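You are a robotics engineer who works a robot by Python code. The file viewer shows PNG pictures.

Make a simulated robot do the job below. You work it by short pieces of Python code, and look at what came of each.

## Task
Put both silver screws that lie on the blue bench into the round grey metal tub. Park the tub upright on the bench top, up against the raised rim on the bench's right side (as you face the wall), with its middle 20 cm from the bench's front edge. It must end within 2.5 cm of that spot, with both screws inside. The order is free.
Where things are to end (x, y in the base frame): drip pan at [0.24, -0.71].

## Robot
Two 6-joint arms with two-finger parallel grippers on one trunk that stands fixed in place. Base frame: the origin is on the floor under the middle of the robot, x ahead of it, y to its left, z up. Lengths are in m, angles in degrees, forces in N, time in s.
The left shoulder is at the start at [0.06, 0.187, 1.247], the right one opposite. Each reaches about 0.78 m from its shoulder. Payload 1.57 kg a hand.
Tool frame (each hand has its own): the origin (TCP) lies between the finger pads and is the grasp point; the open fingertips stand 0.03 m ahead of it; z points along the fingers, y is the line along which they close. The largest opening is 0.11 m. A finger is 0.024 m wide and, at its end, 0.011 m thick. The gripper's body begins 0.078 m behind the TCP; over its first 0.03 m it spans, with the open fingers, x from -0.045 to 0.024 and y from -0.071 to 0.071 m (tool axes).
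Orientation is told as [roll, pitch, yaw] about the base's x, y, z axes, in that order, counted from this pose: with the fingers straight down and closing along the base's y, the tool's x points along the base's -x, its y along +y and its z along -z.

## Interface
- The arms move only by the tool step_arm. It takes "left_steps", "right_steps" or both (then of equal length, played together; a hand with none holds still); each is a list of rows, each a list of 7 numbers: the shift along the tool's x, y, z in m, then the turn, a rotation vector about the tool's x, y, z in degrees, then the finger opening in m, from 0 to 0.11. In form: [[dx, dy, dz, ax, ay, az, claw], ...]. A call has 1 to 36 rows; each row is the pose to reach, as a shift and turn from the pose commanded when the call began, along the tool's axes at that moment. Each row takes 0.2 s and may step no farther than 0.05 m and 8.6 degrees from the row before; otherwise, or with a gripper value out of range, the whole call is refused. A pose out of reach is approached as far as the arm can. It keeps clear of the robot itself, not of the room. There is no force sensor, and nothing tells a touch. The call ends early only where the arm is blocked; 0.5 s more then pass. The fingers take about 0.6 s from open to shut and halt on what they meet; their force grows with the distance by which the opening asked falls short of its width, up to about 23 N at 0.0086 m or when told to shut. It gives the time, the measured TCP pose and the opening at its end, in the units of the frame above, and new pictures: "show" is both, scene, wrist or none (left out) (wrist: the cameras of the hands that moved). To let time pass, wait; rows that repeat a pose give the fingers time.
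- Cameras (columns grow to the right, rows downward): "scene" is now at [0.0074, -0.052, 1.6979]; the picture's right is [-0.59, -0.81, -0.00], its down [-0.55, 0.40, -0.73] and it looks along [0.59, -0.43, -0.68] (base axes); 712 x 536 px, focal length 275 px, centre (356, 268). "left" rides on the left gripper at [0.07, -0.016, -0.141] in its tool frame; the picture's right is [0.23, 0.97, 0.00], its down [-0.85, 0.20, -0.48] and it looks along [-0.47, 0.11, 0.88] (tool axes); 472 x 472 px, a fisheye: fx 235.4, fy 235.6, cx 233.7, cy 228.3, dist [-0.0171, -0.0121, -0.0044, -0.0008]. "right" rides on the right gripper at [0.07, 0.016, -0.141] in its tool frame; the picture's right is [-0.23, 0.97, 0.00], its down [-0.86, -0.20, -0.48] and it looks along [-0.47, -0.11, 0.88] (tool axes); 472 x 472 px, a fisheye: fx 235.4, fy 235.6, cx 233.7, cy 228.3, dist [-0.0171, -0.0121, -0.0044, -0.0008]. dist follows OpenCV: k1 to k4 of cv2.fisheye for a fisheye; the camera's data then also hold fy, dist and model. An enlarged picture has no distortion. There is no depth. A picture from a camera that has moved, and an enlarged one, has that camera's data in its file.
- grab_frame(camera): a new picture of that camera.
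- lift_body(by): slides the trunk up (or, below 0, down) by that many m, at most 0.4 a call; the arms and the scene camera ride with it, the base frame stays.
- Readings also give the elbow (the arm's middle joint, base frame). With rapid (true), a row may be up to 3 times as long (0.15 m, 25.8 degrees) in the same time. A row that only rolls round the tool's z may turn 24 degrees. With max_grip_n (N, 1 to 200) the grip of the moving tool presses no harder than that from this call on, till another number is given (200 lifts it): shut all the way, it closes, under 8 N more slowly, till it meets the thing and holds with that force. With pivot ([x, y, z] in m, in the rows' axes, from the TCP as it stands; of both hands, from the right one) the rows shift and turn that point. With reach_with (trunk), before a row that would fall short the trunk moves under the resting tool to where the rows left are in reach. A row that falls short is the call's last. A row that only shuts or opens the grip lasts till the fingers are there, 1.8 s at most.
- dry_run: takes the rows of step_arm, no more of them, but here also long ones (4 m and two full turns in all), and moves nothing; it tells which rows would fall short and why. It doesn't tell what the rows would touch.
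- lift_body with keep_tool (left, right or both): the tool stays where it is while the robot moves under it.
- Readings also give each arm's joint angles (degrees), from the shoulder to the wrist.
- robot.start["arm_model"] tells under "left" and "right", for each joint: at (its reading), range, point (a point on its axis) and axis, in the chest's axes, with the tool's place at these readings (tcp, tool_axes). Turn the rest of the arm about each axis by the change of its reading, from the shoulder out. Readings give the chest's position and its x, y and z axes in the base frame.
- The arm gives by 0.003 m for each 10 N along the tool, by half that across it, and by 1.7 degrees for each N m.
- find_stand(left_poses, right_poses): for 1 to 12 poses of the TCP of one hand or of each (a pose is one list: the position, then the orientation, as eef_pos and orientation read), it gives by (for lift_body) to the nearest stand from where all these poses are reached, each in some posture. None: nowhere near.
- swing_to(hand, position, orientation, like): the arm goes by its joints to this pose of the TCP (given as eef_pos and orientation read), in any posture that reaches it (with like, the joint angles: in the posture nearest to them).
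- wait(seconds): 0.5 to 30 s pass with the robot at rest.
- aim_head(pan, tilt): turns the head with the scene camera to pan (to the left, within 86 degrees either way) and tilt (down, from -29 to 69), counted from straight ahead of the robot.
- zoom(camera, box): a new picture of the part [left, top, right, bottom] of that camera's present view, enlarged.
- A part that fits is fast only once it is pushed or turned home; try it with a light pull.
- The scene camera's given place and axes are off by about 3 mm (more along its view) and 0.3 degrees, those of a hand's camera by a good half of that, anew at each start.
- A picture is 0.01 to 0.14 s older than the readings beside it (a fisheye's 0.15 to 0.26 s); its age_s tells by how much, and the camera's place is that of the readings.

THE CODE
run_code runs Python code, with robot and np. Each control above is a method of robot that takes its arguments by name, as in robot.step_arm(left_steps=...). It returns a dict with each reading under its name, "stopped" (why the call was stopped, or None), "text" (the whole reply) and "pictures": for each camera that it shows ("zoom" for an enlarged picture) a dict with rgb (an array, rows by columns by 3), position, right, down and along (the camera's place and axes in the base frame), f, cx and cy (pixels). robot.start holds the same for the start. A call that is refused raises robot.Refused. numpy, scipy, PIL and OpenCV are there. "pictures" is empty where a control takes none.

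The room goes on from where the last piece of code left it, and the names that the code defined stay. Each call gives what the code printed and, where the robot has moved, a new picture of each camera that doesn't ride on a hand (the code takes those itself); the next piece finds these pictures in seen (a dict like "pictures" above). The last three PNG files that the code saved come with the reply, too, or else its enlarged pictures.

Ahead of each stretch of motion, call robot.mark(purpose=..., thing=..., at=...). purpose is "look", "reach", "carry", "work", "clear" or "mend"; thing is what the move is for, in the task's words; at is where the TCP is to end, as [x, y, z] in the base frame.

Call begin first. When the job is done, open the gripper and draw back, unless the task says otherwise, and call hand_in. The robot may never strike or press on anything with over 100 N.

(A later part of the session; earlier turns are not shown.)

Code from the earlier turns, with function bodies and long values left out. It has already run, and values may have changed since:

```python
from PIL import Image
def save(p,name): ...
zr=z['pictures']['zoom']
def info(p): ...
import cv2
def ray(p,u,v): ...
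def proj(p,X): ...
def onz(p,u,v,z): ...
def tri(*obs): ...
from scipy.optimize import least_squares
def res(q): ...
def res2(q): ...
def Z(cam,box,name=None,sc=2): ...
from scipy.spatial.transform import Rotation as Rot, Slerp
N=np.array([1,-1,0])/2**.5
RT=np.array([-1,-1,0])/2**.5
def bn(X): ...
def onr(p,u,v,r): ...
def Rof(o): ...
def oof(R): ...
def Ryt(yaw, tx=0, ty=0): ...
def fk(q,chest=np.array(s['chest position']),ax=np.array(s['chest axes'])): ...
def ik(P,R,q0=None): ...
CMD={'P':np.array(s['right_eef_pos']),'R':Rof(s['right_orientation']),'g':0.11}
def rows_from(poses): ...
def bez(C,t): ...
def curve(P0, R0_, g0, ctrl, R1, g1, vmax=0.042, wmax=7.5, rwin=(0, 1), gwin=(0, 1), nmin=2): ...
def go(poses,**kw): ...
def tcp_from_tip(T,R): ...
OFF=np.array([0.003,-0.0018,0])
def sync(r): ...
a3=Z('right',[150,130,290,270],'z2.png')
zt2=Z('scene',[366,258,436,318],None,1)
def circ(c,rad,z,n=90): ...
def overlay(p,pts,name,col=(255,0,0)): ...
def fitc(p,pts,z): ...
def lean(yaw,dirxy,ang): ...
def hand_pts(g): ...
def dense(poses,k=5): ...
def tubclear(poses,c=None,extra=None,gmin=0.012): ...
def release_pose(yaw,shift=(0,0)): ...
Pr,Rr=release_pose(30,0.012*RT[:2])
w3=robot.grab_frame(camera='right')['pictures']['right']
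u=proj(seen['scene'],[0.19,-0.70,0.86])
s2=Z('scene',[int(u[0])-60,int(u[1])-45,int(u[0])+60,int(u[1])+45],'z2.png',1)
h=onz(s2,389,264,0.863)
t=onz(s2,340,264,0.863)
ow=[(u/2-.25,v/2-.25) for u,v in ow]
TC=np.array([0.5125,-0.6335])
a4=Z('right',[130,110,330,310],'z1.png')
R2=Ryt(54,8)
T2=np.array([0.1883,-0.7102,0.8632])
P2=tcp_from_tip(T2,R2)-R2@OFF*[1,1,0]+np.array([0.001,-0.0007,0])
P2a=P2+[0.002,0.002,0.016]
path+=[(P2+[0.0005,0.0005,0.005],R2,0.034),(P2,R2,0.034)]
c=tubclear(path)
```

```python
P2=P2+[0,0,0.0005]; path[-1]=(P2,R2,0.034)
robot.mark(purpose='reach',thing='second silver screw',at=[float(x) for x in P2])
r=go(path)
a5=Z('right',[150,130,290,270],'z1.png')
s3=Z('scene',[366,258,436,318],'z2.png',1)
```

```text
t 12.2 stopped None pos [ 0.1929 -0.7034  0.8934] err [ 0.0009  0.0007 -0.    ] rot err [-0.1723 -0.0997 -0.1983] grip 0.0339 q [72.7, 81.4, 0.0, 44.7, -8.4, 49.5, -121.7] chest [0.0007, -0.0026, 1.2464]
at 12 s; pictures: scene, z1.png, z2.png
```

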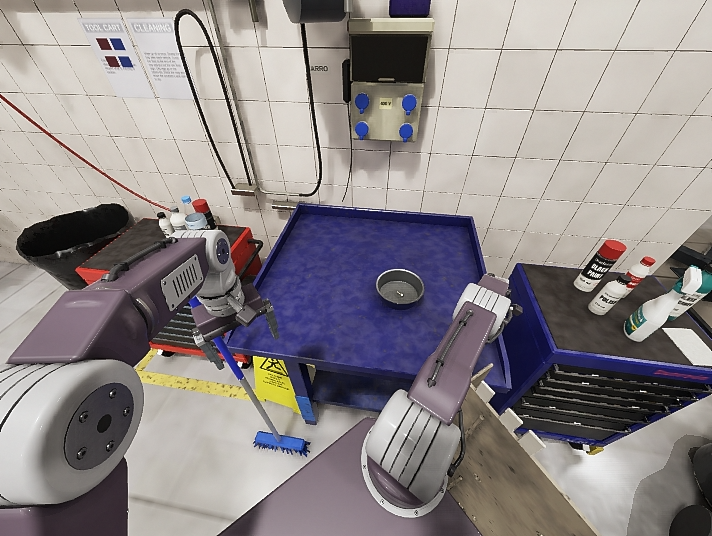

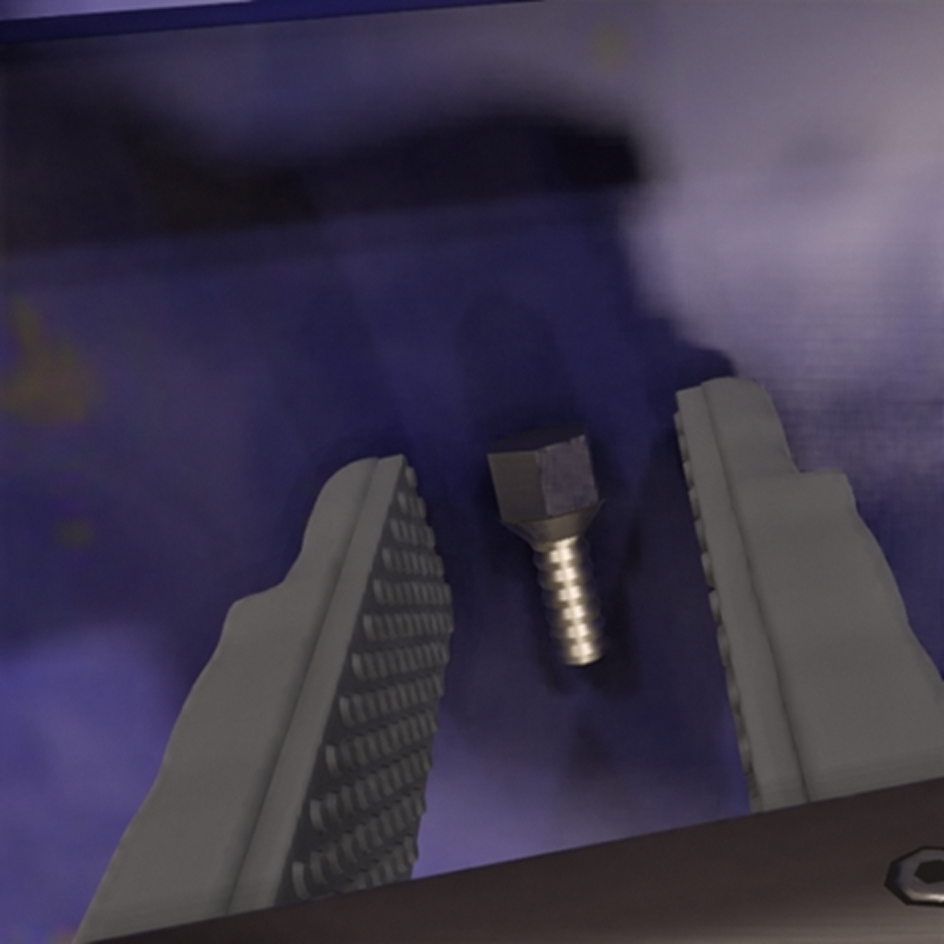

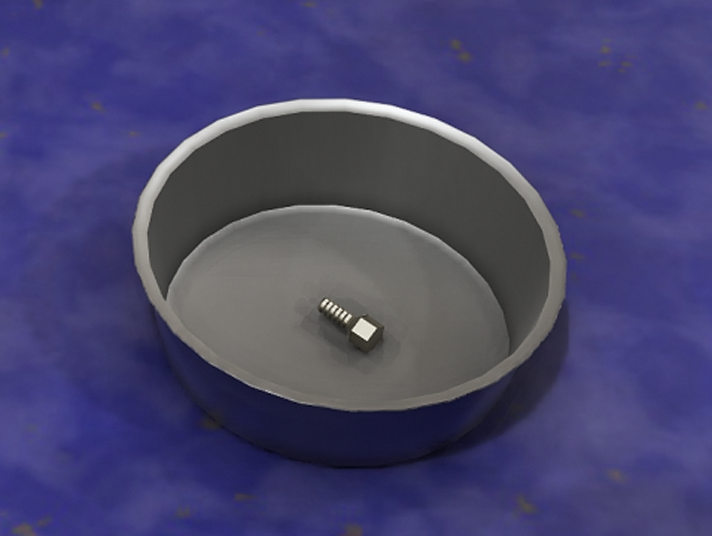

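```python
robot.mark(purpose='reach',thing='second silver screw',at=[float(x) for x in CMD['P']])
r=go([(CMD['P'],CMD['R'],0.0)])
a6=Z('right',[150,130,290,270],'z1.png')
tcs=np.array([0.5077,-0.6331,0])
for uv in [(380,342),(323,304)]: print(bn(onz(s3,*uv,0.867)-tcs), bn(onz(a4,*((512,420) if uv[0]==380 else (513,538)),0.867)-np.r_[TC,0]))
Pr,Rr=release_pose(34,0.036*RT[:2]+0.016*N[:2])
Rr=lean(34,N,30); Pr=tcp_from_tip(np.array([*(TC+0.004*N[:2]+0.040*RT[:2]),0.885]),Rr)
path=curve(CMD['P'],CMD['R'],0.0,[CMD['P']+[0.005,0.01,0.125],Pr+[-0.04,0.05,0.15],Pr],Rr,0.0,vmax=0.046,rwin=(0.1,.88))
for P,R,g in path: print(P,oof(R),np.round(ik(P,R)[0]))
full=path+[(Pr,Rr,0.03)]
c=tubclear(full,extra=[[-0.025,0,0.032]]); print(c[:,0].min(),c[-1],len(full))
print(robot.dry_run(right_steps=rows_from(full))['text'])
```

```text
t 13.0 stopped None pos [ 0.1934 -0.7035  0.8933] err [ 0.0014  0.0006 -0.0001] rot err [-0.1723 -0.0997 -0.1983] grip 0.0108 q [72.7, 81.6, 0.0, 44.3, -8.4, 49.8, -121.7] chest [0.0006, -0.0026, 1.2464]
[-0.011   0.0199  0.867 ] [-0.0065  0.0163  0.867 ]
[ 0.0082 -0.0063  0.867 ] [ 0.0098 -0.0123  0.867 ]
[ 0.1952 -0.7016  0.9142] [ 0.  8. 54.] [  72.   78.    0.   48.   -8.   50. -121.]
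[ 0.2069 -0.6957  0.941 ] [-1.2091  7.6762 53.1712] [  71.   72.    0.   54.   -7.   49. -120.]
[ 0.2303 -0.686   0.9677] [-4.966   6.549  50.6213] [  70.   66.    0.   62.   -4.   45. -118.]
[ 0.2638 -0.6739  0.9892] [-9.1462  5.0768 47.8361] [  67.   61.    0.   68.   -1.   41. -114.]
[ 0.3044 -0.6612  1.0026] [-13.5261   3.2842  44.9888] [  63.   58.    0.   72.    2.   37. -110.]
[ 0.3484 -0.6498  1.0064] [-17.8985   1.2363  42.233 ] [  59.   57.    0.   74.    4.   32. -105.]
[ 0.3916 -0.6417  0.9992] [-22.0768  -0.9631  39.6952] [ 55.  59.   0.  73.   6.  26. -99.]
[ 0.4289 -0.639   0.981 ] [-25.8945  -3.1783  37.4717] [ 52.  63.   0.  70.   7.  21. -95.]
[ 0.4551 -0.6419  0.9556] [-29.2002  -5.252   35.6302] [ 50.  69.   0.  65.   9.  16. -92.]
[ 0.4698 -0.648   0.9302] [-29.5421  -5.4746  35.4445] [ 49.  76.   0.  56.   7.  18. -89.]
[ 0.4764 -0.654   0.911 ] [-29.5421  -5.4746  35.4445] [ 49.  82.   0.  47.   6.  21. -88.]
0.01323406049084912 [0.0132 0.8685] 12
every row is in reach
at 13 s; pictures: scene, z1.png
```

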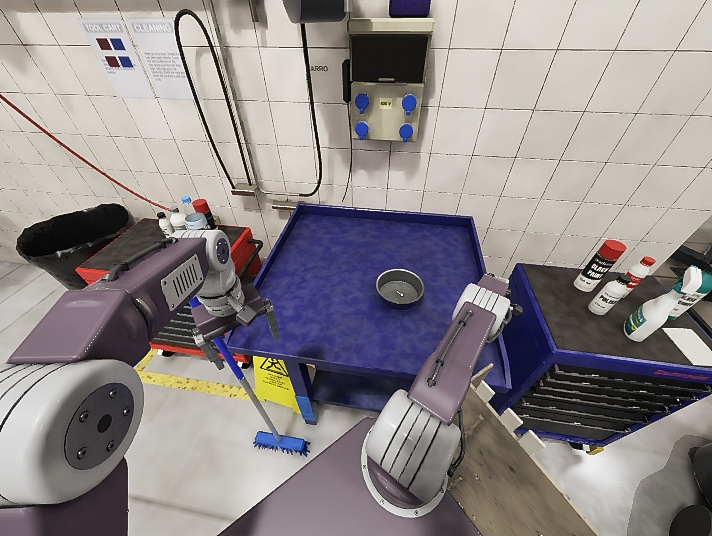

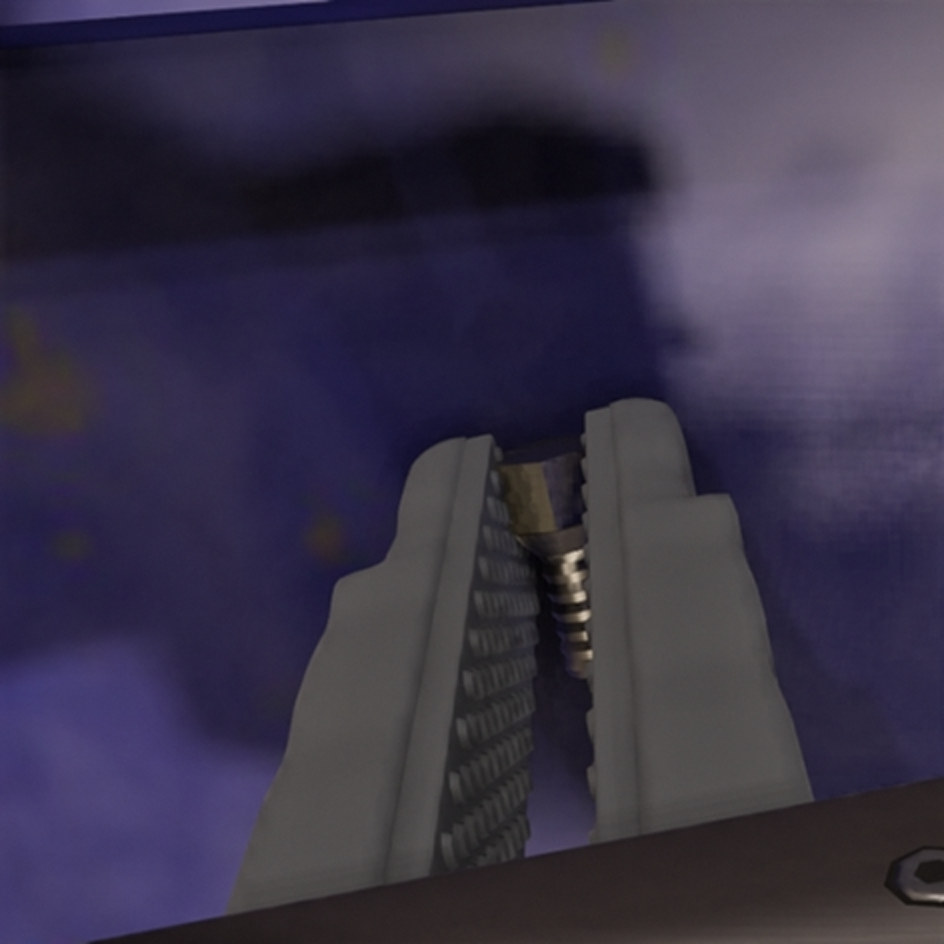

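```python
Rr=lean(34,N,30); Pr=tcp_from_tip(np.array([*(TC+0.004*N[:2]+0.042*RT[:2]),0.887]),Rr)
path=curve(CMD['P'],CMD['R'],0.0,[CMD['P']+[0.005,0.01,0.125],Pr+[-0.04,0.05,0.15],Pr],Rr,0.0,vmax=0.046,rwin=(0.1,.88))
c=tubclear(path+[(Pr,Rr,0.03)],extra=[[-0.025,0,0.032]]); print(c[:,0].min(),c[-1])
assert c[:,0].min()>0.01
robot.mark(purpose='carry',thing='second silver screw',at=[float(x) for x in Pr])
r=go(path)
if r['stopped'] is None and r['right_grip_width']>0.008:
    robot.mark(purpose='clear',thing='second silver screw',at=[float(x) for x in Pr])
    r=go([(Pr,Rr,0.03)])
w4=robot.grab_frame(camera='right')['pictures']['right']
a7=Z('right',[110,90,370,350],'z1.png')
```

```text
0.01303134851786841 [0.013  0.8705]
t 15.8 stopped None pos [ 0.4746 -0.6543  0.9177] err [-0.0004  0.0011  0.0047] rot err [ 0.1428 -0.2724 -0.0231] grip 0.0107 q [49.3, 79.5, 0.0, 50.9, 7.0, 19.5, -89.4] chest [0.0008, -0.0023, 1.2469]
t 16.3 stopped None pos [ 0.4739 -0.6536  0.9158] err [-0.0011  0.0018  0.0028] rot err [ 0.0429 -0.1854 -0.0727] grip 0.0293 q [49.3, 79.8, 0.0, 50.3, 6.9, 19.9, -89.2] chest [0.0009, -0.0024, 1.2469]
at 16 s; pictures: scene, z1.png
```

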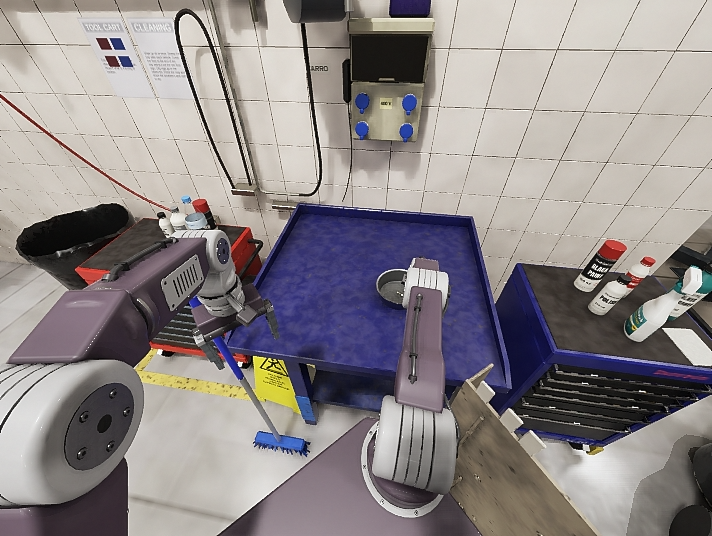

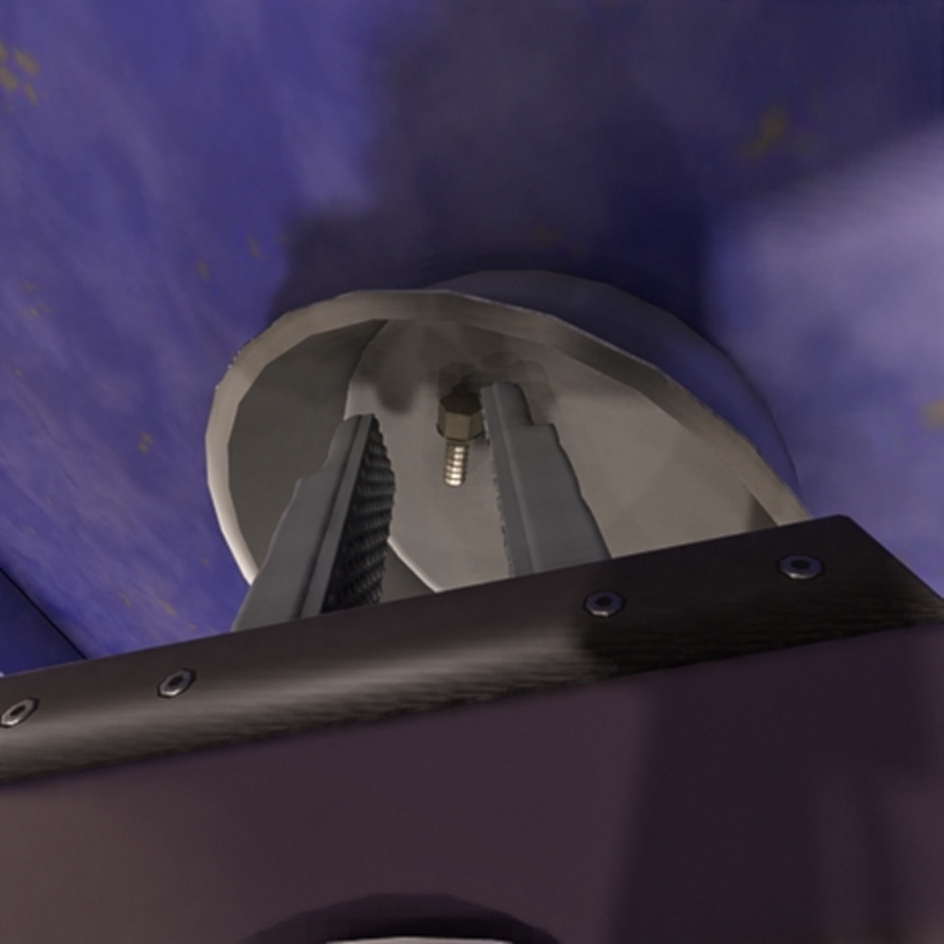

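```python
oo=[(253,585),(222,530),(206,450),(215,390),(245,345),(300,308),(365,290),(440,290),(550,316),(650,370),(740,435),(808,515)]
for z in (0.912,0.914,0.916,0.918): print(z,fitc(a7,oo,z))
ob=[(430,283),(470,272),(520,269),(590,283),(670,318),(730,365),(775,425),(796,485)]
for z in (0.856,0.859,0.862): print('bottom',z,[round(float(np.linalg.norm(onz(a7,u,v,z)[:2]-TC)),4) for u,v in ob])
ob=[(205,415),(250,446),(300,461),(360,467),(420,459),(470,437)]
for z in (0.856,0.859): print('bottom scene',z,[round(float(np.linalg.norm(onz(zt2,u,v,z)[:2]-tcs[:2])),4) for u,v in ob])
psi=30; U=np.array([-np.sin(np.radians(psi)),np.cos(np.radians(psi)),0])
Rt=Ryt(psi,0,-8)
Pt=np.r_[TC,0.910]+0.0895*U-Rt@OFF*[1,1,0]
print(Pt,oof(Rt),ik(Pt,Rt))
Ppre=Pt-0.058*Rt[:,2]
p1=curve(CMD['P'],CMD['R'],0.03,[CMD['P']+[-0.005,0.012,0.075],Ppre+[0,0.0,0.035]-0.01*U,Ppre],Rt,0.044,vmax=0.035,wmax=6,rwin=(0.1,.9),gwin=(0.3,0.9))
p2=[(Pt-d*Rt[:,2],Rt,0.044) for d in (0.035,0.014,0.0)]
path=p1+p2
for P,R,g in path: print(P,oof(R),np.round(ik(P,R)[0]),round(g,3))
c=tubclear(path); print(c[::2,0])
print(robot.dry_run(right_steps=rows_from(path))['text'])
```

```text
0.912 (array([ 0.5164, -0.6361,  0.096 ]), 0.0004)
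0.914 (array([ 0.5136, -0.6361,  0.0943]), 0.0004)
0.916 (array([ 0.5108, -0.6361,  0.0926]), 0.0004)
0.918 (array([ 0.508 , -0.636 ,  0.0908]), 0.0004)
bottom 0.856 [0.0811, 0.0799, 0.0786, 0.0768, 0.0762, 0.0762, 0.0766, 0.0771]
bottom 0.859 [0.0814, 0.0805, 0.0796, 0.0781, 0.0776, 0.0774, 0.0775, 0.0775]
bottom 0.862 [0.0818, 0.0812, 0.0806, 0.0793, 0.0789, 0.0787, 0.0784, 0.0781]
bottom scene 0.856 [0.0778, 0.0778, 0.0761, 0.0759, 0.0773, 0.0795]
bottom scene 0.859 [0.0796, 0.0801, 0.0785, 0.0783, 0.0793, 0.0808]
[ 0.4695 -0.5529  0.91  ] [-8.  0. 30.] (array([ 40.5474,  80.8595,   0.    ,  42.1546,  -3.4976,  49.4986,
       -68.4387]), np.float64(9.521338618955091e-10))
[ 0.4739 -0.651   0.9303] [-29.112   -5.3879  35.3183] [ 49.  78.   0.  52.   5.  21. -87.] 0.03
[ 0.4724 -0.6377  0.9542] [-24.2979  -4.3504  33.9478] [ 48.  74.   0.  51.   1.  30. -81.] 0.03
[ 0.4709 -0.6136  0.975 ] [-18.693   -2.9935  32.4606] [ 46.  71.   0.  50.  -2.  40. -76.] 0.035
[ 0.4694 -0.5833  0.9852] [-13.1306  -1.4986  31.1144] [ 43.  69.   0.  50.  -3.  47. -72.] 0.04
[ 0.4676 -0.5567  0.981 ] [-8.4182 -0.1262 30.086 ] [ 41.  70.   0.  49.  -3.  53. -69.] 0.044
[ 0.4654 -0.546   0.9674] [-8.  0. 30.] [ 40.  69.   0.  53.  -4.  50. -68.] 0.044
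[ 0.467  -0.5487  0.9447] [-8.  0. 30.] [ 40.  74.   0.  50.  -4.  49. -68.] 0.044
[ 0.4685 -0.5513  0.9239] [-8.  0. 30.] [ 40.  78.   0.  46.  -4.  49. -68.] 0.044
[ 0.4695 -0.5529  0.91  ] [-8.  0. 30.] [ 41.  81.   0.  42.  -3.  49. -68.] 0.044
[0.0141 0.0165 0.0187 0.0218 0.024  0.0261 0.0295 0.0275 0.0242 0.0241
 0.0256 0.0266 0.0287 0.0265 0.0258 0.0203 0.0161 0.0154 0.0151 0.0147
 0.0144 0.0141 0.0139]
every row is in reach
at 16 s; pictures: scene
```

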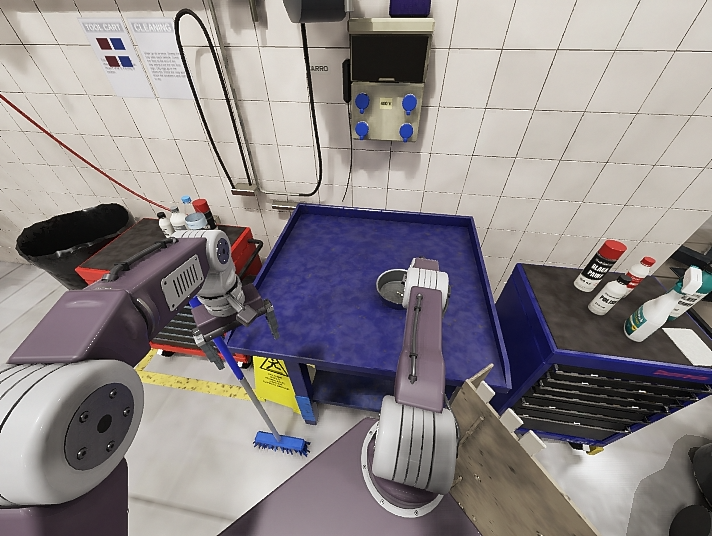

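```python
TC=np.array([0.5132,-0.635]); TZ=0.914
Rt=Ryt(psi,0,-9)
Pt=np.r_[TC,0.908]+0.0895*U-Rt@OFF*[1,1,0]
Ppre=Pt-0.058*Rt[:,2]
p1=curve(CMD['P'],CMD['R'],0.03,[CMD['P']+[-0.005,0.012,0.075],Ppre+[0,0.0,0.035]-0.01*U,Ppre],Rt,0.044,vmax=0.035,wmax=6,rwin=(0.1,.9),gwin=(0.3,0.9))
path=p1+[(Pt-d*Rt[:,2],Rt,0.044) for d in (0.035,0.014,0.0)]
print(tubclear(path)[:,0].min())
robot.mark(purpose='reach',thing='round grey metal tub',at=[float(x) for x in Pt])
r=go(path)
w5=robot.grab_frame(camera='right')['pictures']['right']
Image.fromarray(cv2.resize(w5['rgb'],None,fx=2,fy=2,interpolation=cv2.INTER_CUBIC)).save('z1.png')
a8=Z('right',[60,80,300,320],'z2.png')
lt2=Z('left',[0,135,70,205],'z3.png',2)
```

```text
0.014222674477471487
t 18.6 stopped None pos [ 0.4701 -0.5531  0.9085] err [-0.0001  0.0014  0.0005] rot err [ 0.0002 -0.1819  0.1301] grip 0.0437 q [40.4, 78.5, 0.0, 47.5, -4.2, 45.4, -67.5] chest [0.0011, -0.0022, 1.2469]
at 19 s; pictures: scene, z1.png, z2.png, z3.png
```

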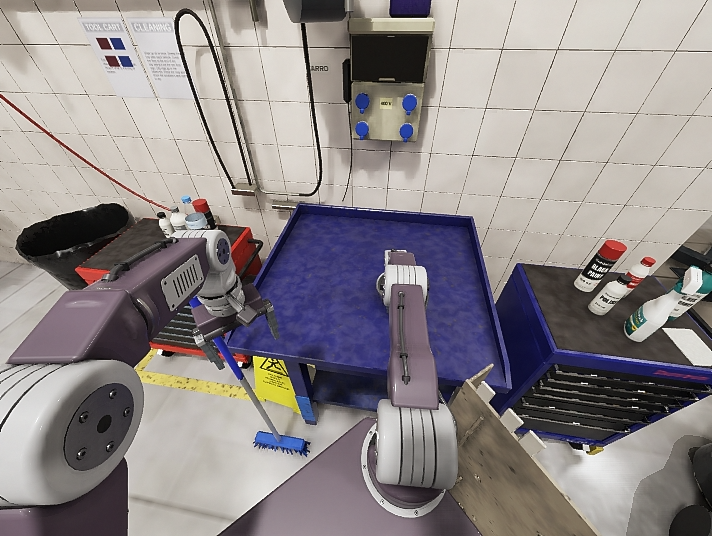

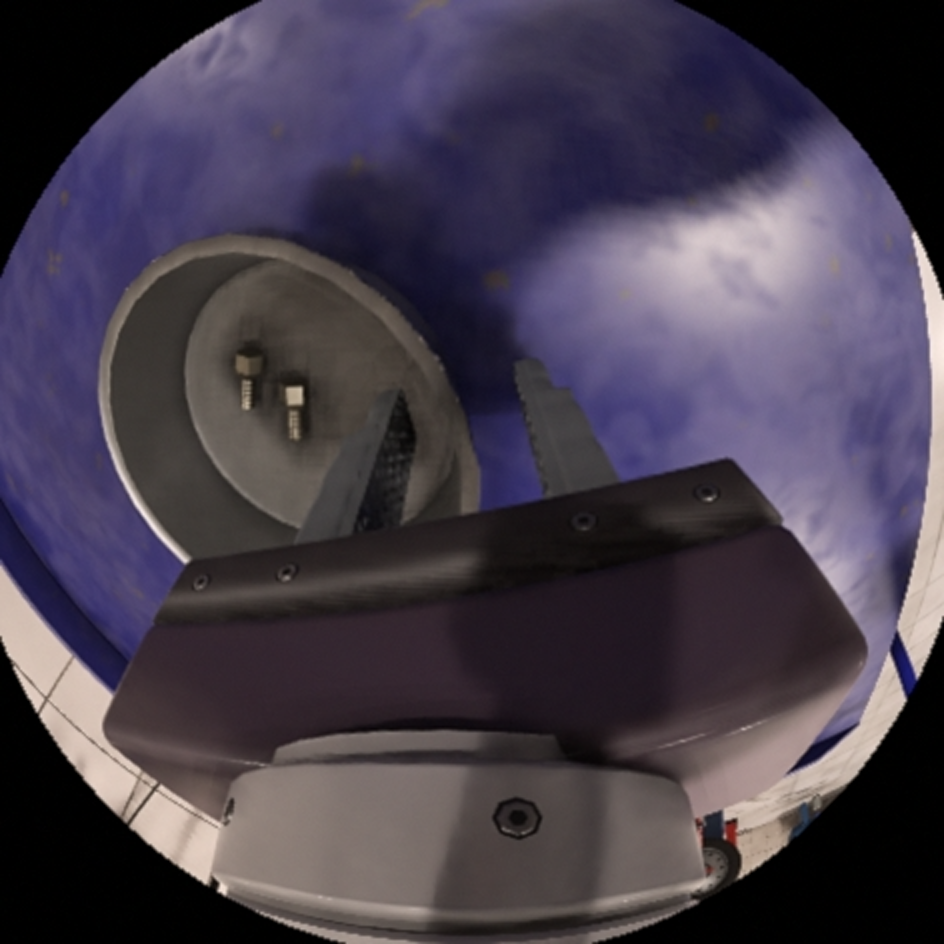

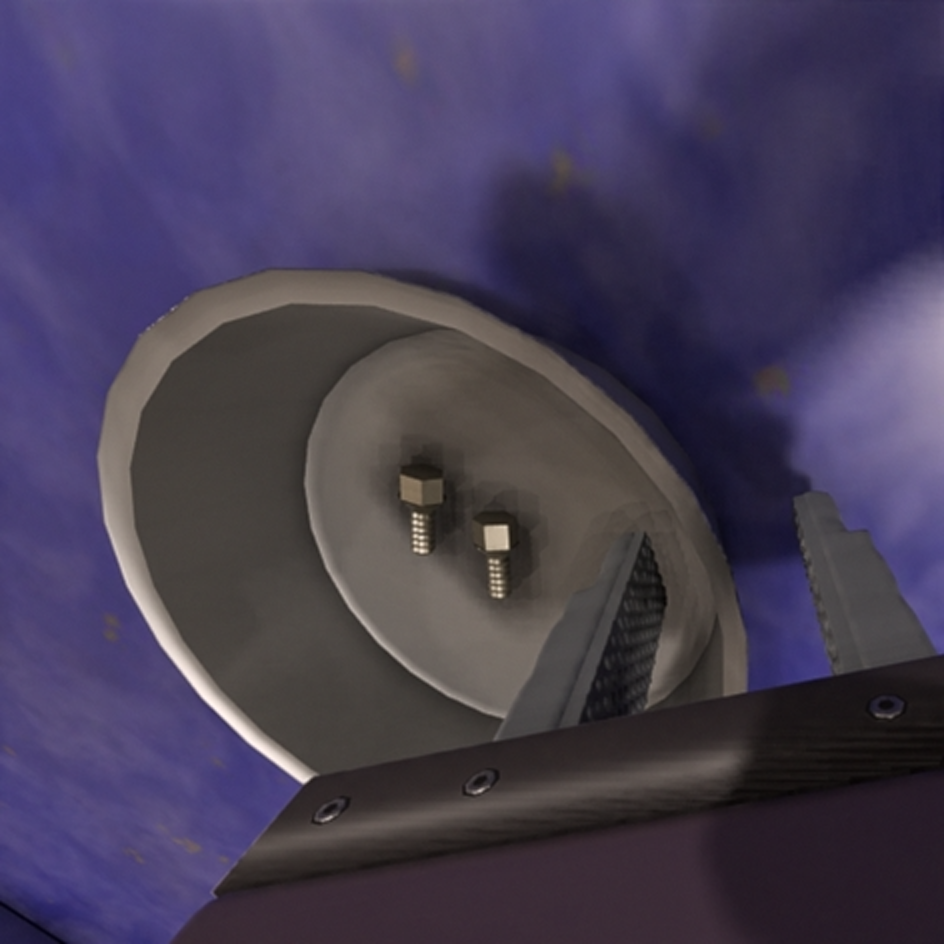

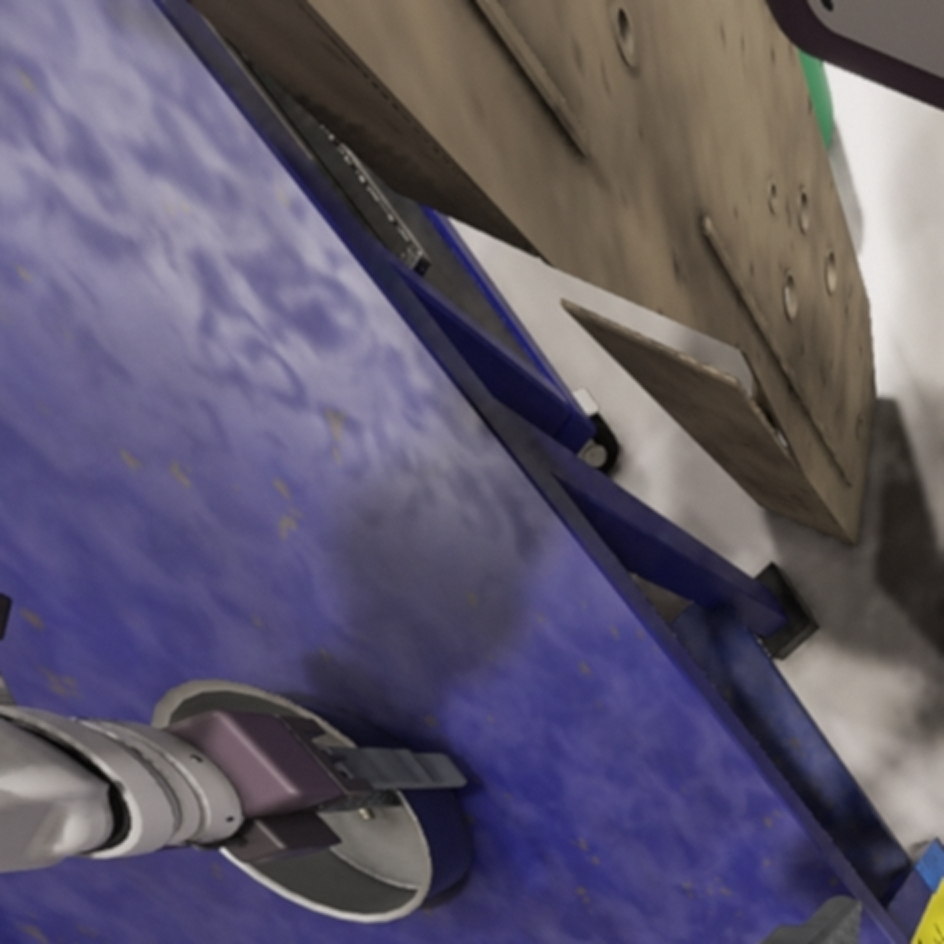

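```python
oo=[(305,783),(230,730),(160,650),(115,560),(98,470),(110,385),(150,328),(210,287),(275,269),(360,271),(450,297),(540,345),(625,412),(690,495),(730,575),(747,650)]
for z in (0.912,0.914,0.916): print(z,fitc(a8,oo,z))
robot.mark(purpose='reach',thing='round grey metal tub',at=[float(x) for x in Pt])
r=go([(Pt,Rt,0.0)])
a9=Z('right',[60,80,300,320],'z2.png')
lt2=Z('left',[0,135,70,205],'z3.png',2)
```

```text
0.912 (array([ 0.514 , -0.6346,  0.0956]), 0.0007)
0.914 (array([ 0.5122, -0.6334,  0.0942]), 0.0007)
0.916 (array([ 0.5103, -0.6322,  0.0927]), 0.0007)
t 19.6 stopped None pos [ 0.471  -0.5541  0.9092] err [0.0008 0.0004 0.0012] rot err [ 1.     -0.033  -0.1973] grip 0.0075 q [40.3, 78.0, 0.0, 48.6, -4.8, 43.9, -67.3] chest [0.0011, -0.0012, 1.2469]
at 20 s; pictures: scene, z2.png, z3.png
```

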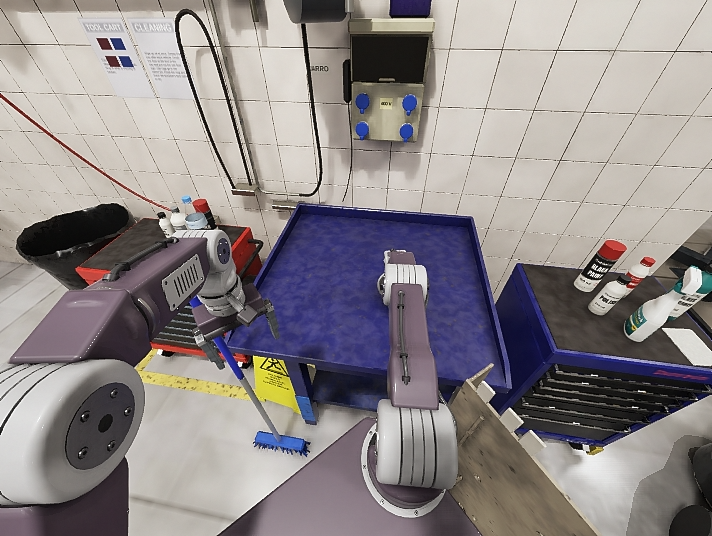

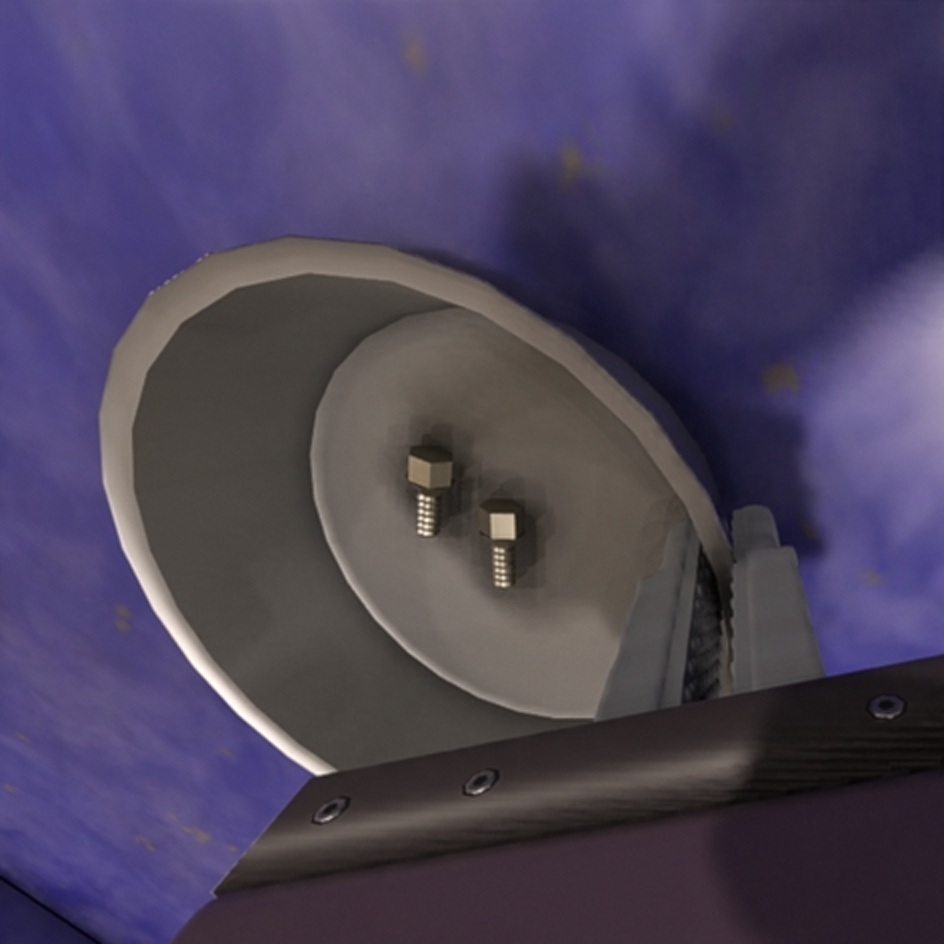

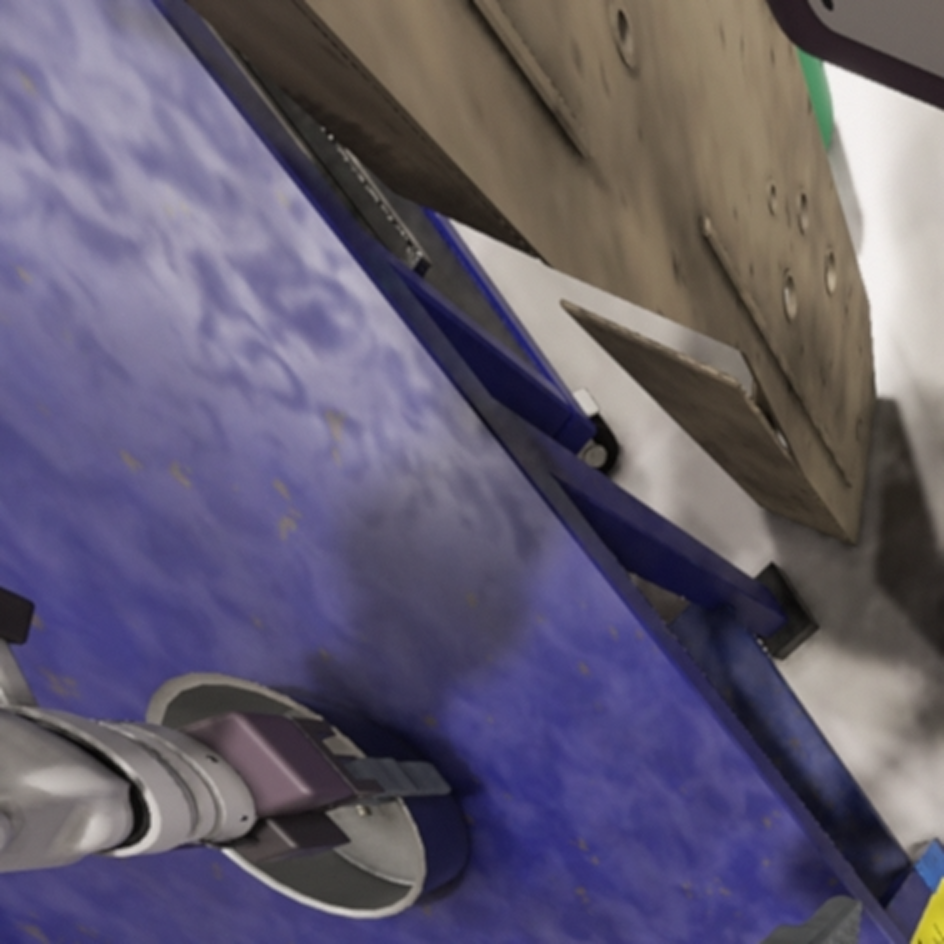

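```python
oo=[(318,775),(240,718),(170,640),(120,540),(99,420),(112,350),(150,293),(212,254),(290,236),(385,245),(480,283),(560,333),(640,405),(700,485)]
for z in (0.912,0.914,0.916): print(z,fitc(a9,oo,z))
c9=fitc(a9,oo,0.914)[0]
Pm=np.array(r['right_eef_pos']); Rm=Rof(r['right_orientation'])
d=np.r_[c9[:2],0.914]-Pm; print('tub rel',d)
def Rz(a): return Rot.from_euler('z',a,degrees=True).as_matrix()
dpsi=-25
goal=0.677*N+0.332*RT
Rp=Rz(dpsi)@Ryt(psi,0,-10.5); Pp=np.r_[goal[:2],0.914]-Rz(dpsi)@d
print(goal,Pp)
Ph=Pp+[0,0,0.03]
path=curve(CMD['P'],CMD['R'],0.0,[CMD['P']+[0,0,0.06],Ph+[0.04,0.015,0.025],Ph],Rp,0.0,vmax=0.032,rwin=(0.08,.95))
for P,R,g in path: print(P,oof(R),np.round(ik(P,R)[0]),'cam',P+R@[0.07,0.016,-0.141])
print(robot.dry_run(right_steps=rows_from(path))['text'])
```

```text
0.912 (array([ 0.5107, -0.6365,  0.0961]), 0.0005)
0.914 (array([ 0.5089, -0.6353,  0.0947]), 0.0005)
0.916 (array([ 0.507 , -0.634 ,  0.0933]), 0.0005)
tub rel [ 0.0379 -0.0812  0.0048]
[ 0.244  -0.7135  0.    ] [ 0.2439 -0.6239  0.9092]
[ 0.4667 -0.5555  0.9212] [-9.  0. 30.] [ 41.  77.   0.  47.  -4.  47. -68.] cam [ 0.3872 -0.5577  1.058 ]
[ 0.4534 -0.5594  0.9348] [-9.0846  0.0177 28.5704] [ 42.  73.   0.  54.  -4.  45. -68.] cam [ 0.3738 -0.5594  1.0716]
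[ 0.4324 -0.5656  0.9448] [-9.2446  0.0451 25.8869] [ 44.  69.   0.  61.  -5.  42. -66.] cam [ 0.3527 -0.5615  1.0814]
[ 0.407  -0.5731  0.9512] [-9.4271  0.0671 22.8471] [ 46.  65.   0.  67.  -5.  39. -65.] cam [ 0.3275 -0.5644  1.0878]
[ 0.3792 -0.5814  0.9549] [-9.6234  0.0798 19.5935] [ 49.  62.   0.  73.  -6.  36. -64.] cam [ 0.3002 -0.5678  1.0914]
[ 0.3506 -0.59    0.9563] [-9.8245  0.0813 16.2686] [ 52.  60.   0.  78.  -7.  33. -63.] cam [ 0.2725 -0.5713  1.0926]
[ 0.3227 -0.5985  0.9557] [-10.021    0.0715  13.015 ] [ 56.  59.   0.  82.  -7.  31. -63.] cam [ 0.2456 -0.575   1.0918]
[ 0.2967 -0.6066  0.9534] [-10.2038   0.0523   9.9752] [ 59.  58.   0.  84.  -8.  29. -62.] cam [ 0.2208 -0.5786  1.0894]
[ 0.274  -0.6138  0.9496] [-10.3641   0.0273   7.2916] [ 61.  58.   0.  86.  -8.  27. -62.] cam [ 0.1994 -0.5819  1.0855]
[ 0.2559 -0.6197  0.9447] [-10.4937   0.0014   5.1069] [ 64.  58.   0.  87.  -9.  26. -61.] cam [ 0.1825 -0.5847  1.0804]
[ 0.2439 -0.6239  0.9392] [-10.5   0.    5. ] [ 65.  59.   0.  87.  -8.  25. -63.] cam [ 0.1706 -0.5887  1.0749]
every row is in reach
at 20 s; pictures: scene
```

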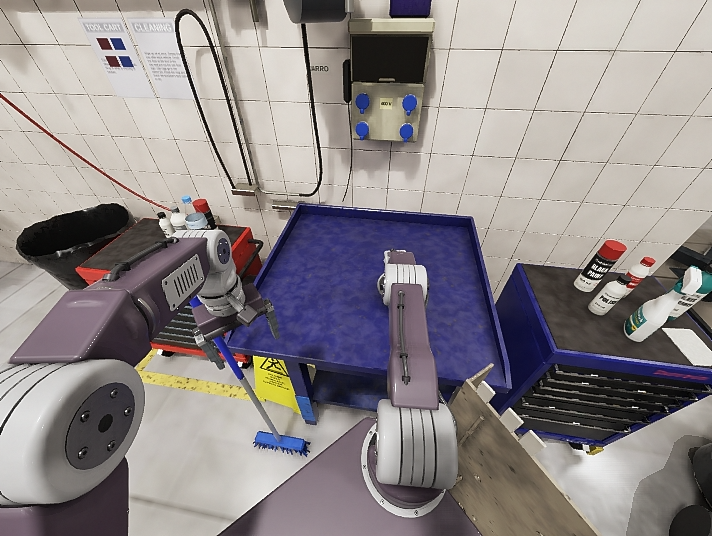

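```python
Ph=Pp+[0,0,0.032]
path=curve(CMD['P'],CMD['R'],0.0,[CMD['P']+[0.003,0,0.085],Ph+[0.04,0.015,0.025],Ph],Rp,0.0,vmax=0.030,rwin=(0.08,.95))
robot.mark(purpose='carry',thing='round grey metal tub',at=[float(x) for x in Pp])
r=go(path)
w6=robot.grab_frame(camera='right')['pictures']['right']
Image.fromarray(cv2.resize(w6['rgb'],None,fx=2,fy=2,interpolation=cv2.INTER_CUBIC)).save('z1.png')
a10=Z('right',[60,80,300,320],'z2.png')
s4=Z('scene',[415,285,535,375],'z3.png',1)
```

```text
t 22.7 stopped None pos [ 0.2404 -0.6195  0.943 ] err [-0.0035  0.0044  0.0018] rot err [-0.2996  0.0265 -0.4115] grip 0.007 q [65.5, 57.1, 0.0, 89.4, -8.3, 23.8, -63.5] chest [-0.0002, -0.0037, 1.2455]
at 23 s; pictures: scene, z1.png, z2.png, z3.png
```

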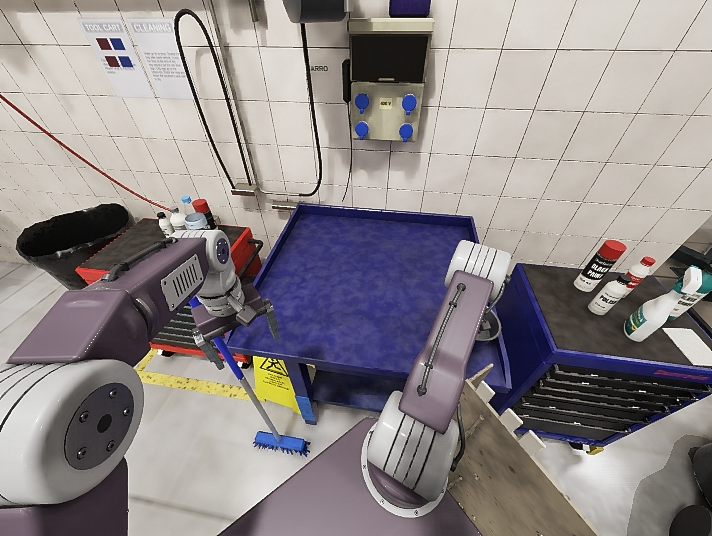

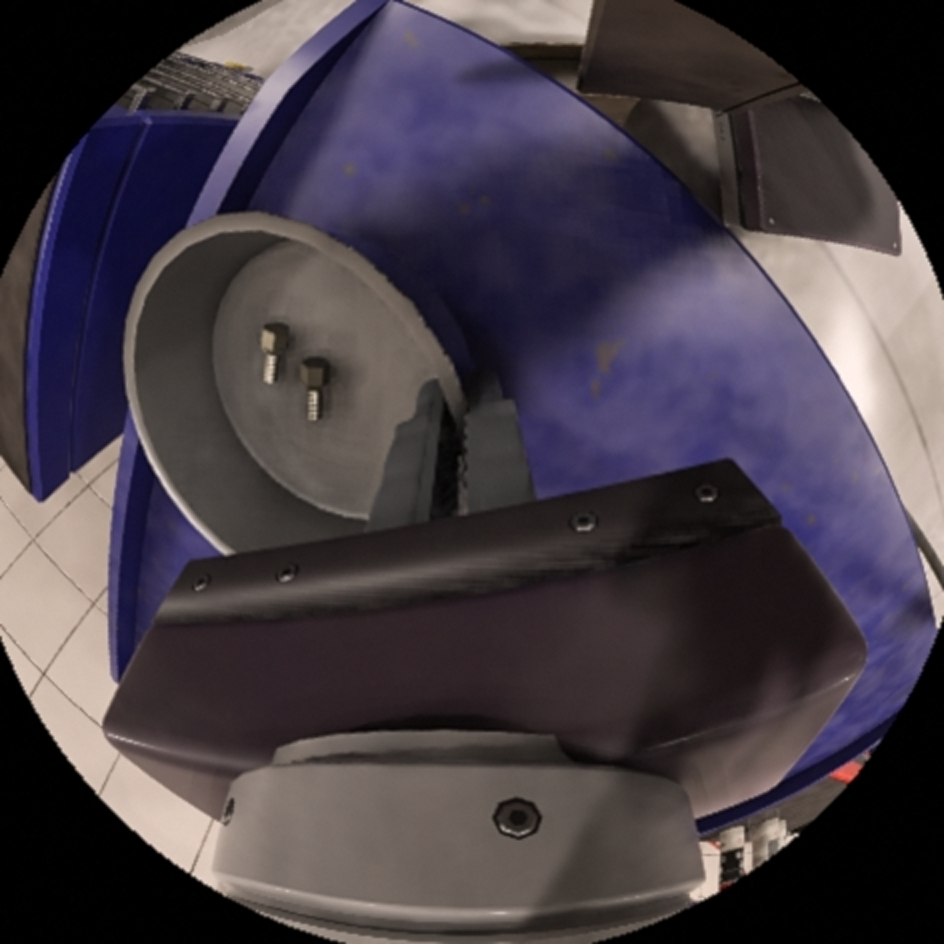

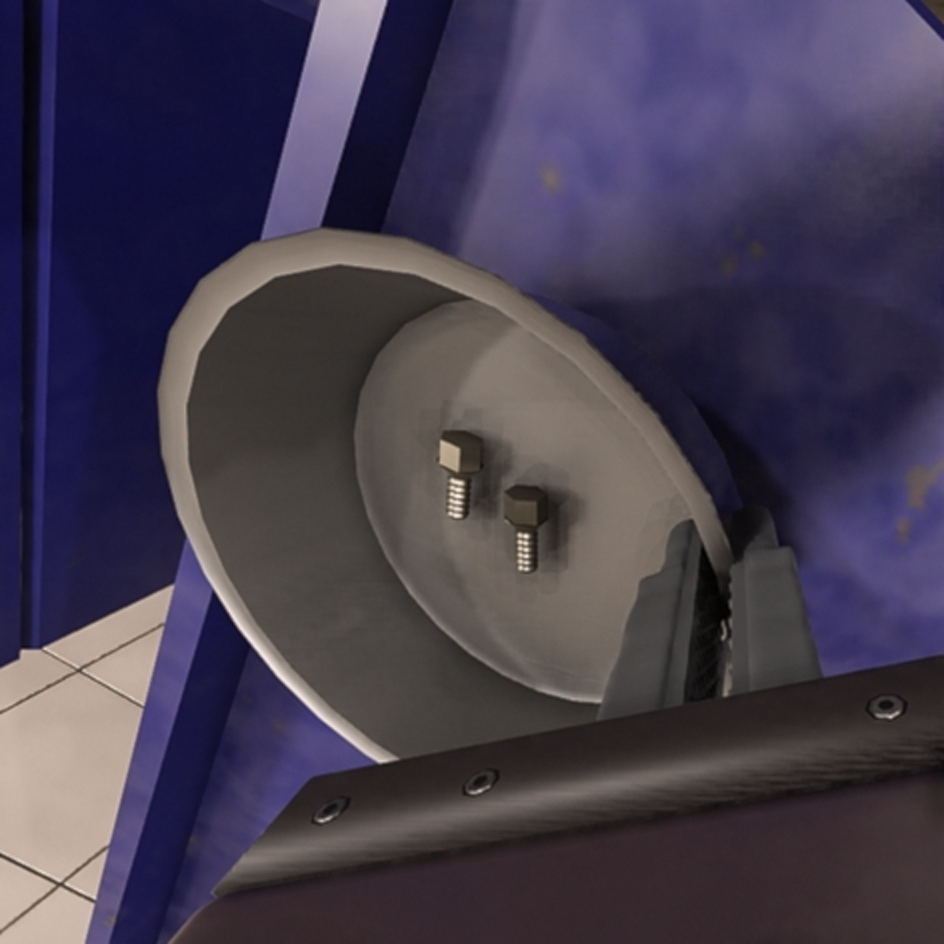

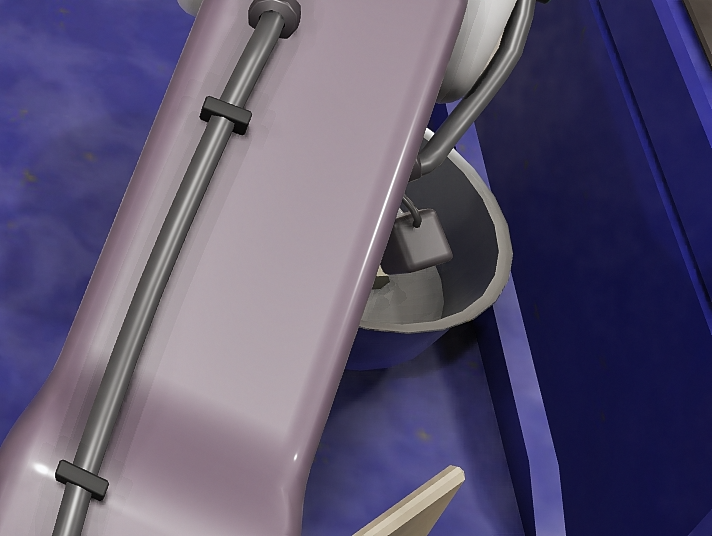

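```python
def fit3(obs,c0,Ro=0.0945,Rf=0.078,H=0.054):
    def res(q):
        c=q[:3]; n=np.array([q[3],q[4],1.]); n/=np.linalg.norm(n); out=[]
        for p,pts,kind in obs:
            cc=c-(H if kind=='f' else 0)*n; Rr=Rf if kind=='f' else Ro
            for u,v in pts:
                o,d=ray(p,u,v); X=o+d*((cc-o)@n)/(d@n); out.append(np.linalg.norm(X-cc)-Rr)
        return out
    f=least_squares(res,[*c0,0,0]); n=np.array([f.x[3],f.x[4],1.]); n/=np.linalg.norm(n)
    return f.x[:3],n,round(float(np.std(f.fun)),4)
fl9=[(445,308),(400,319),(350,355),(318,410),(311,470),(330,555),(385,635),(460,688),(540,716),(595,719)]
print('on bench',fit3([(a9,oo,'o'),(a9,fl9,'f')],[0.51,-0.635,0.914]))
o10=[(382,763),(310,710),(240,625),(185,535),(163,450),(159,390),(170,330),(200,282),(255,242),(322,228),(405,238),(490,273),(580,332),(655,415),(710,495)]
f10=[(465,300),(420,316),(380,350),(358,400),(356,460),(380,550),(430,625),(490,672),(545,695),(600,703)]
c,n,e=fit3([(a10,o10,'o'),(a10,f10,'f')],[0.24,-0.71,0.94]); print('now',c,bn(c),n,np.degrees(np.arccos(n[2])),e)
print('rim foot',[bn(onz(a10,*uv,0.856)) for uv in [(455,0),(382,230),(250,648),(160,940)]])
print('rim top',[bn(onr(a10,*uv,0.431)) for uv in [(387,0),(323,225),(212,595),(110,940)]])
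print('front edge',[bn(onz(w6,u/2-.25,v/2-.25,0.856)) for u,v in [(400,3),(500,47),(600,115),(720,222),(820,350),(900,500)]])
print('rim foot w6',[bn(onz(w6,u/2-.25,v/2-.25,0.856)) for u,v in [(390,5),(300,125),(247,208)]])
g=robot.grab_frame(camera='right'); print(g.get('right_eef_pos'),g['pictures']['right']['position'],CMD['P']+CMD['R']@[0.07,0.016,-0.141])
```

```text
on bench (array([ 0.5085, -0.6339,  0.9154]), array([ 0.0023, -0.0042,  1.    ]), 0.0006)
now [ 0.2391 -0.7106  0.9375] [0.6716 0.3334 0.9375] [-0.0127 -0.1008  0.9948] 5.833026818996568 0.0008
rim foot [array([0.5535, 0.4292, 0.856 ]), array([0.6225, 0.4292, 0.856 ]), array([0.8574, 0.4288, 0.856 ]), array([1.2791, 0.4263, 0.856 ])]
rim top [array([0.562 , 0.431 , 0.8794]), array([0.6231, 0.431 , 0.8808]), array([0.7926, 0.431 , 0.8882]), array([1.1643, 0.431 , 0.9029])]
front edge [array([0.4823, 0.4237, 0.856 ]), array([0.4807, 0.3648, 0.856 ]), array([0.4816, 0.308 , 0.856 ]), array([0.481 , 0.2343, 0.856 ]), array([0.4813, 0.1454, 0.856 ]), array([ 0.4802, -0.0043,  0.856 ])]
rim foot w6 [array([0.4856, 0.4276, 0.856 ]), array([0.5667, 0.4263, 0.856 ]), array([0.6213, 0.4298, 0.856 ])]
None [ 0.1671 -0.5852  1.079 ] [ 0.1706 -0.5887  1.0769]
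at 23 s; pictures: none, as the robot has not moved
```

```python
Pm=np.array(r['right_eef_pos']); Rm=Rof(r['right_orientation'])
ax=np.cross(n,[0,0,1.]); Lv=Rot.from_rotvec(ax/np.linalg.norm(ax)*np.arccos(n[2])*0.92).as_matrix()
ct=0.676*N+0.337*RT+[0,0,0.9155]
Pn=ct+Lv@(Pm-c)+(CMD['P']-Pm); Rn=Lv@CMD['R']
print(Pn,oof(Rn),'cam',Pn+Rn@[0.07,0.016,-0.141])
path=curve(CMD['P'],CMD['R'],0.0,[Pn+[0,0,0.012],Pn],Rn,0.0,vmax=0.009,rwin=(0,.75))
print(len(path))
robot.mark(purpose='carry',thing='round grey metal tub',at=[float(x) for x in Pn])
r=go(path)
if r['stopped']: sync(r)
w7=robot.grab_frame(camera='right')['pictures']['right']
a11=Z('right',[60,80,300,320],'z2.png')
s5=Z('scene',[415,285,535,375],'z3.png',1)
```

```text
[ 0.2445 -0.6294  0.9107] [-15.7458   1.1326   4.9481] cam [ 0.1728 -0.5818  1.0434]
5
t 24.7 stopped None pos [ 0.2437 -0.6281  0.9119] err [-0.0008  0.0013  0.0012] rot err [ 0.0588 -0.196  -0.2063] grip 0.007 q [64.1, 61.4, 0.0, 90.9, -26.7, 14.6, -44.3] chest [-0.0003, -0.0038, 1.2455]
at 25 s; pictures: scene, z2.png, z3.png
```

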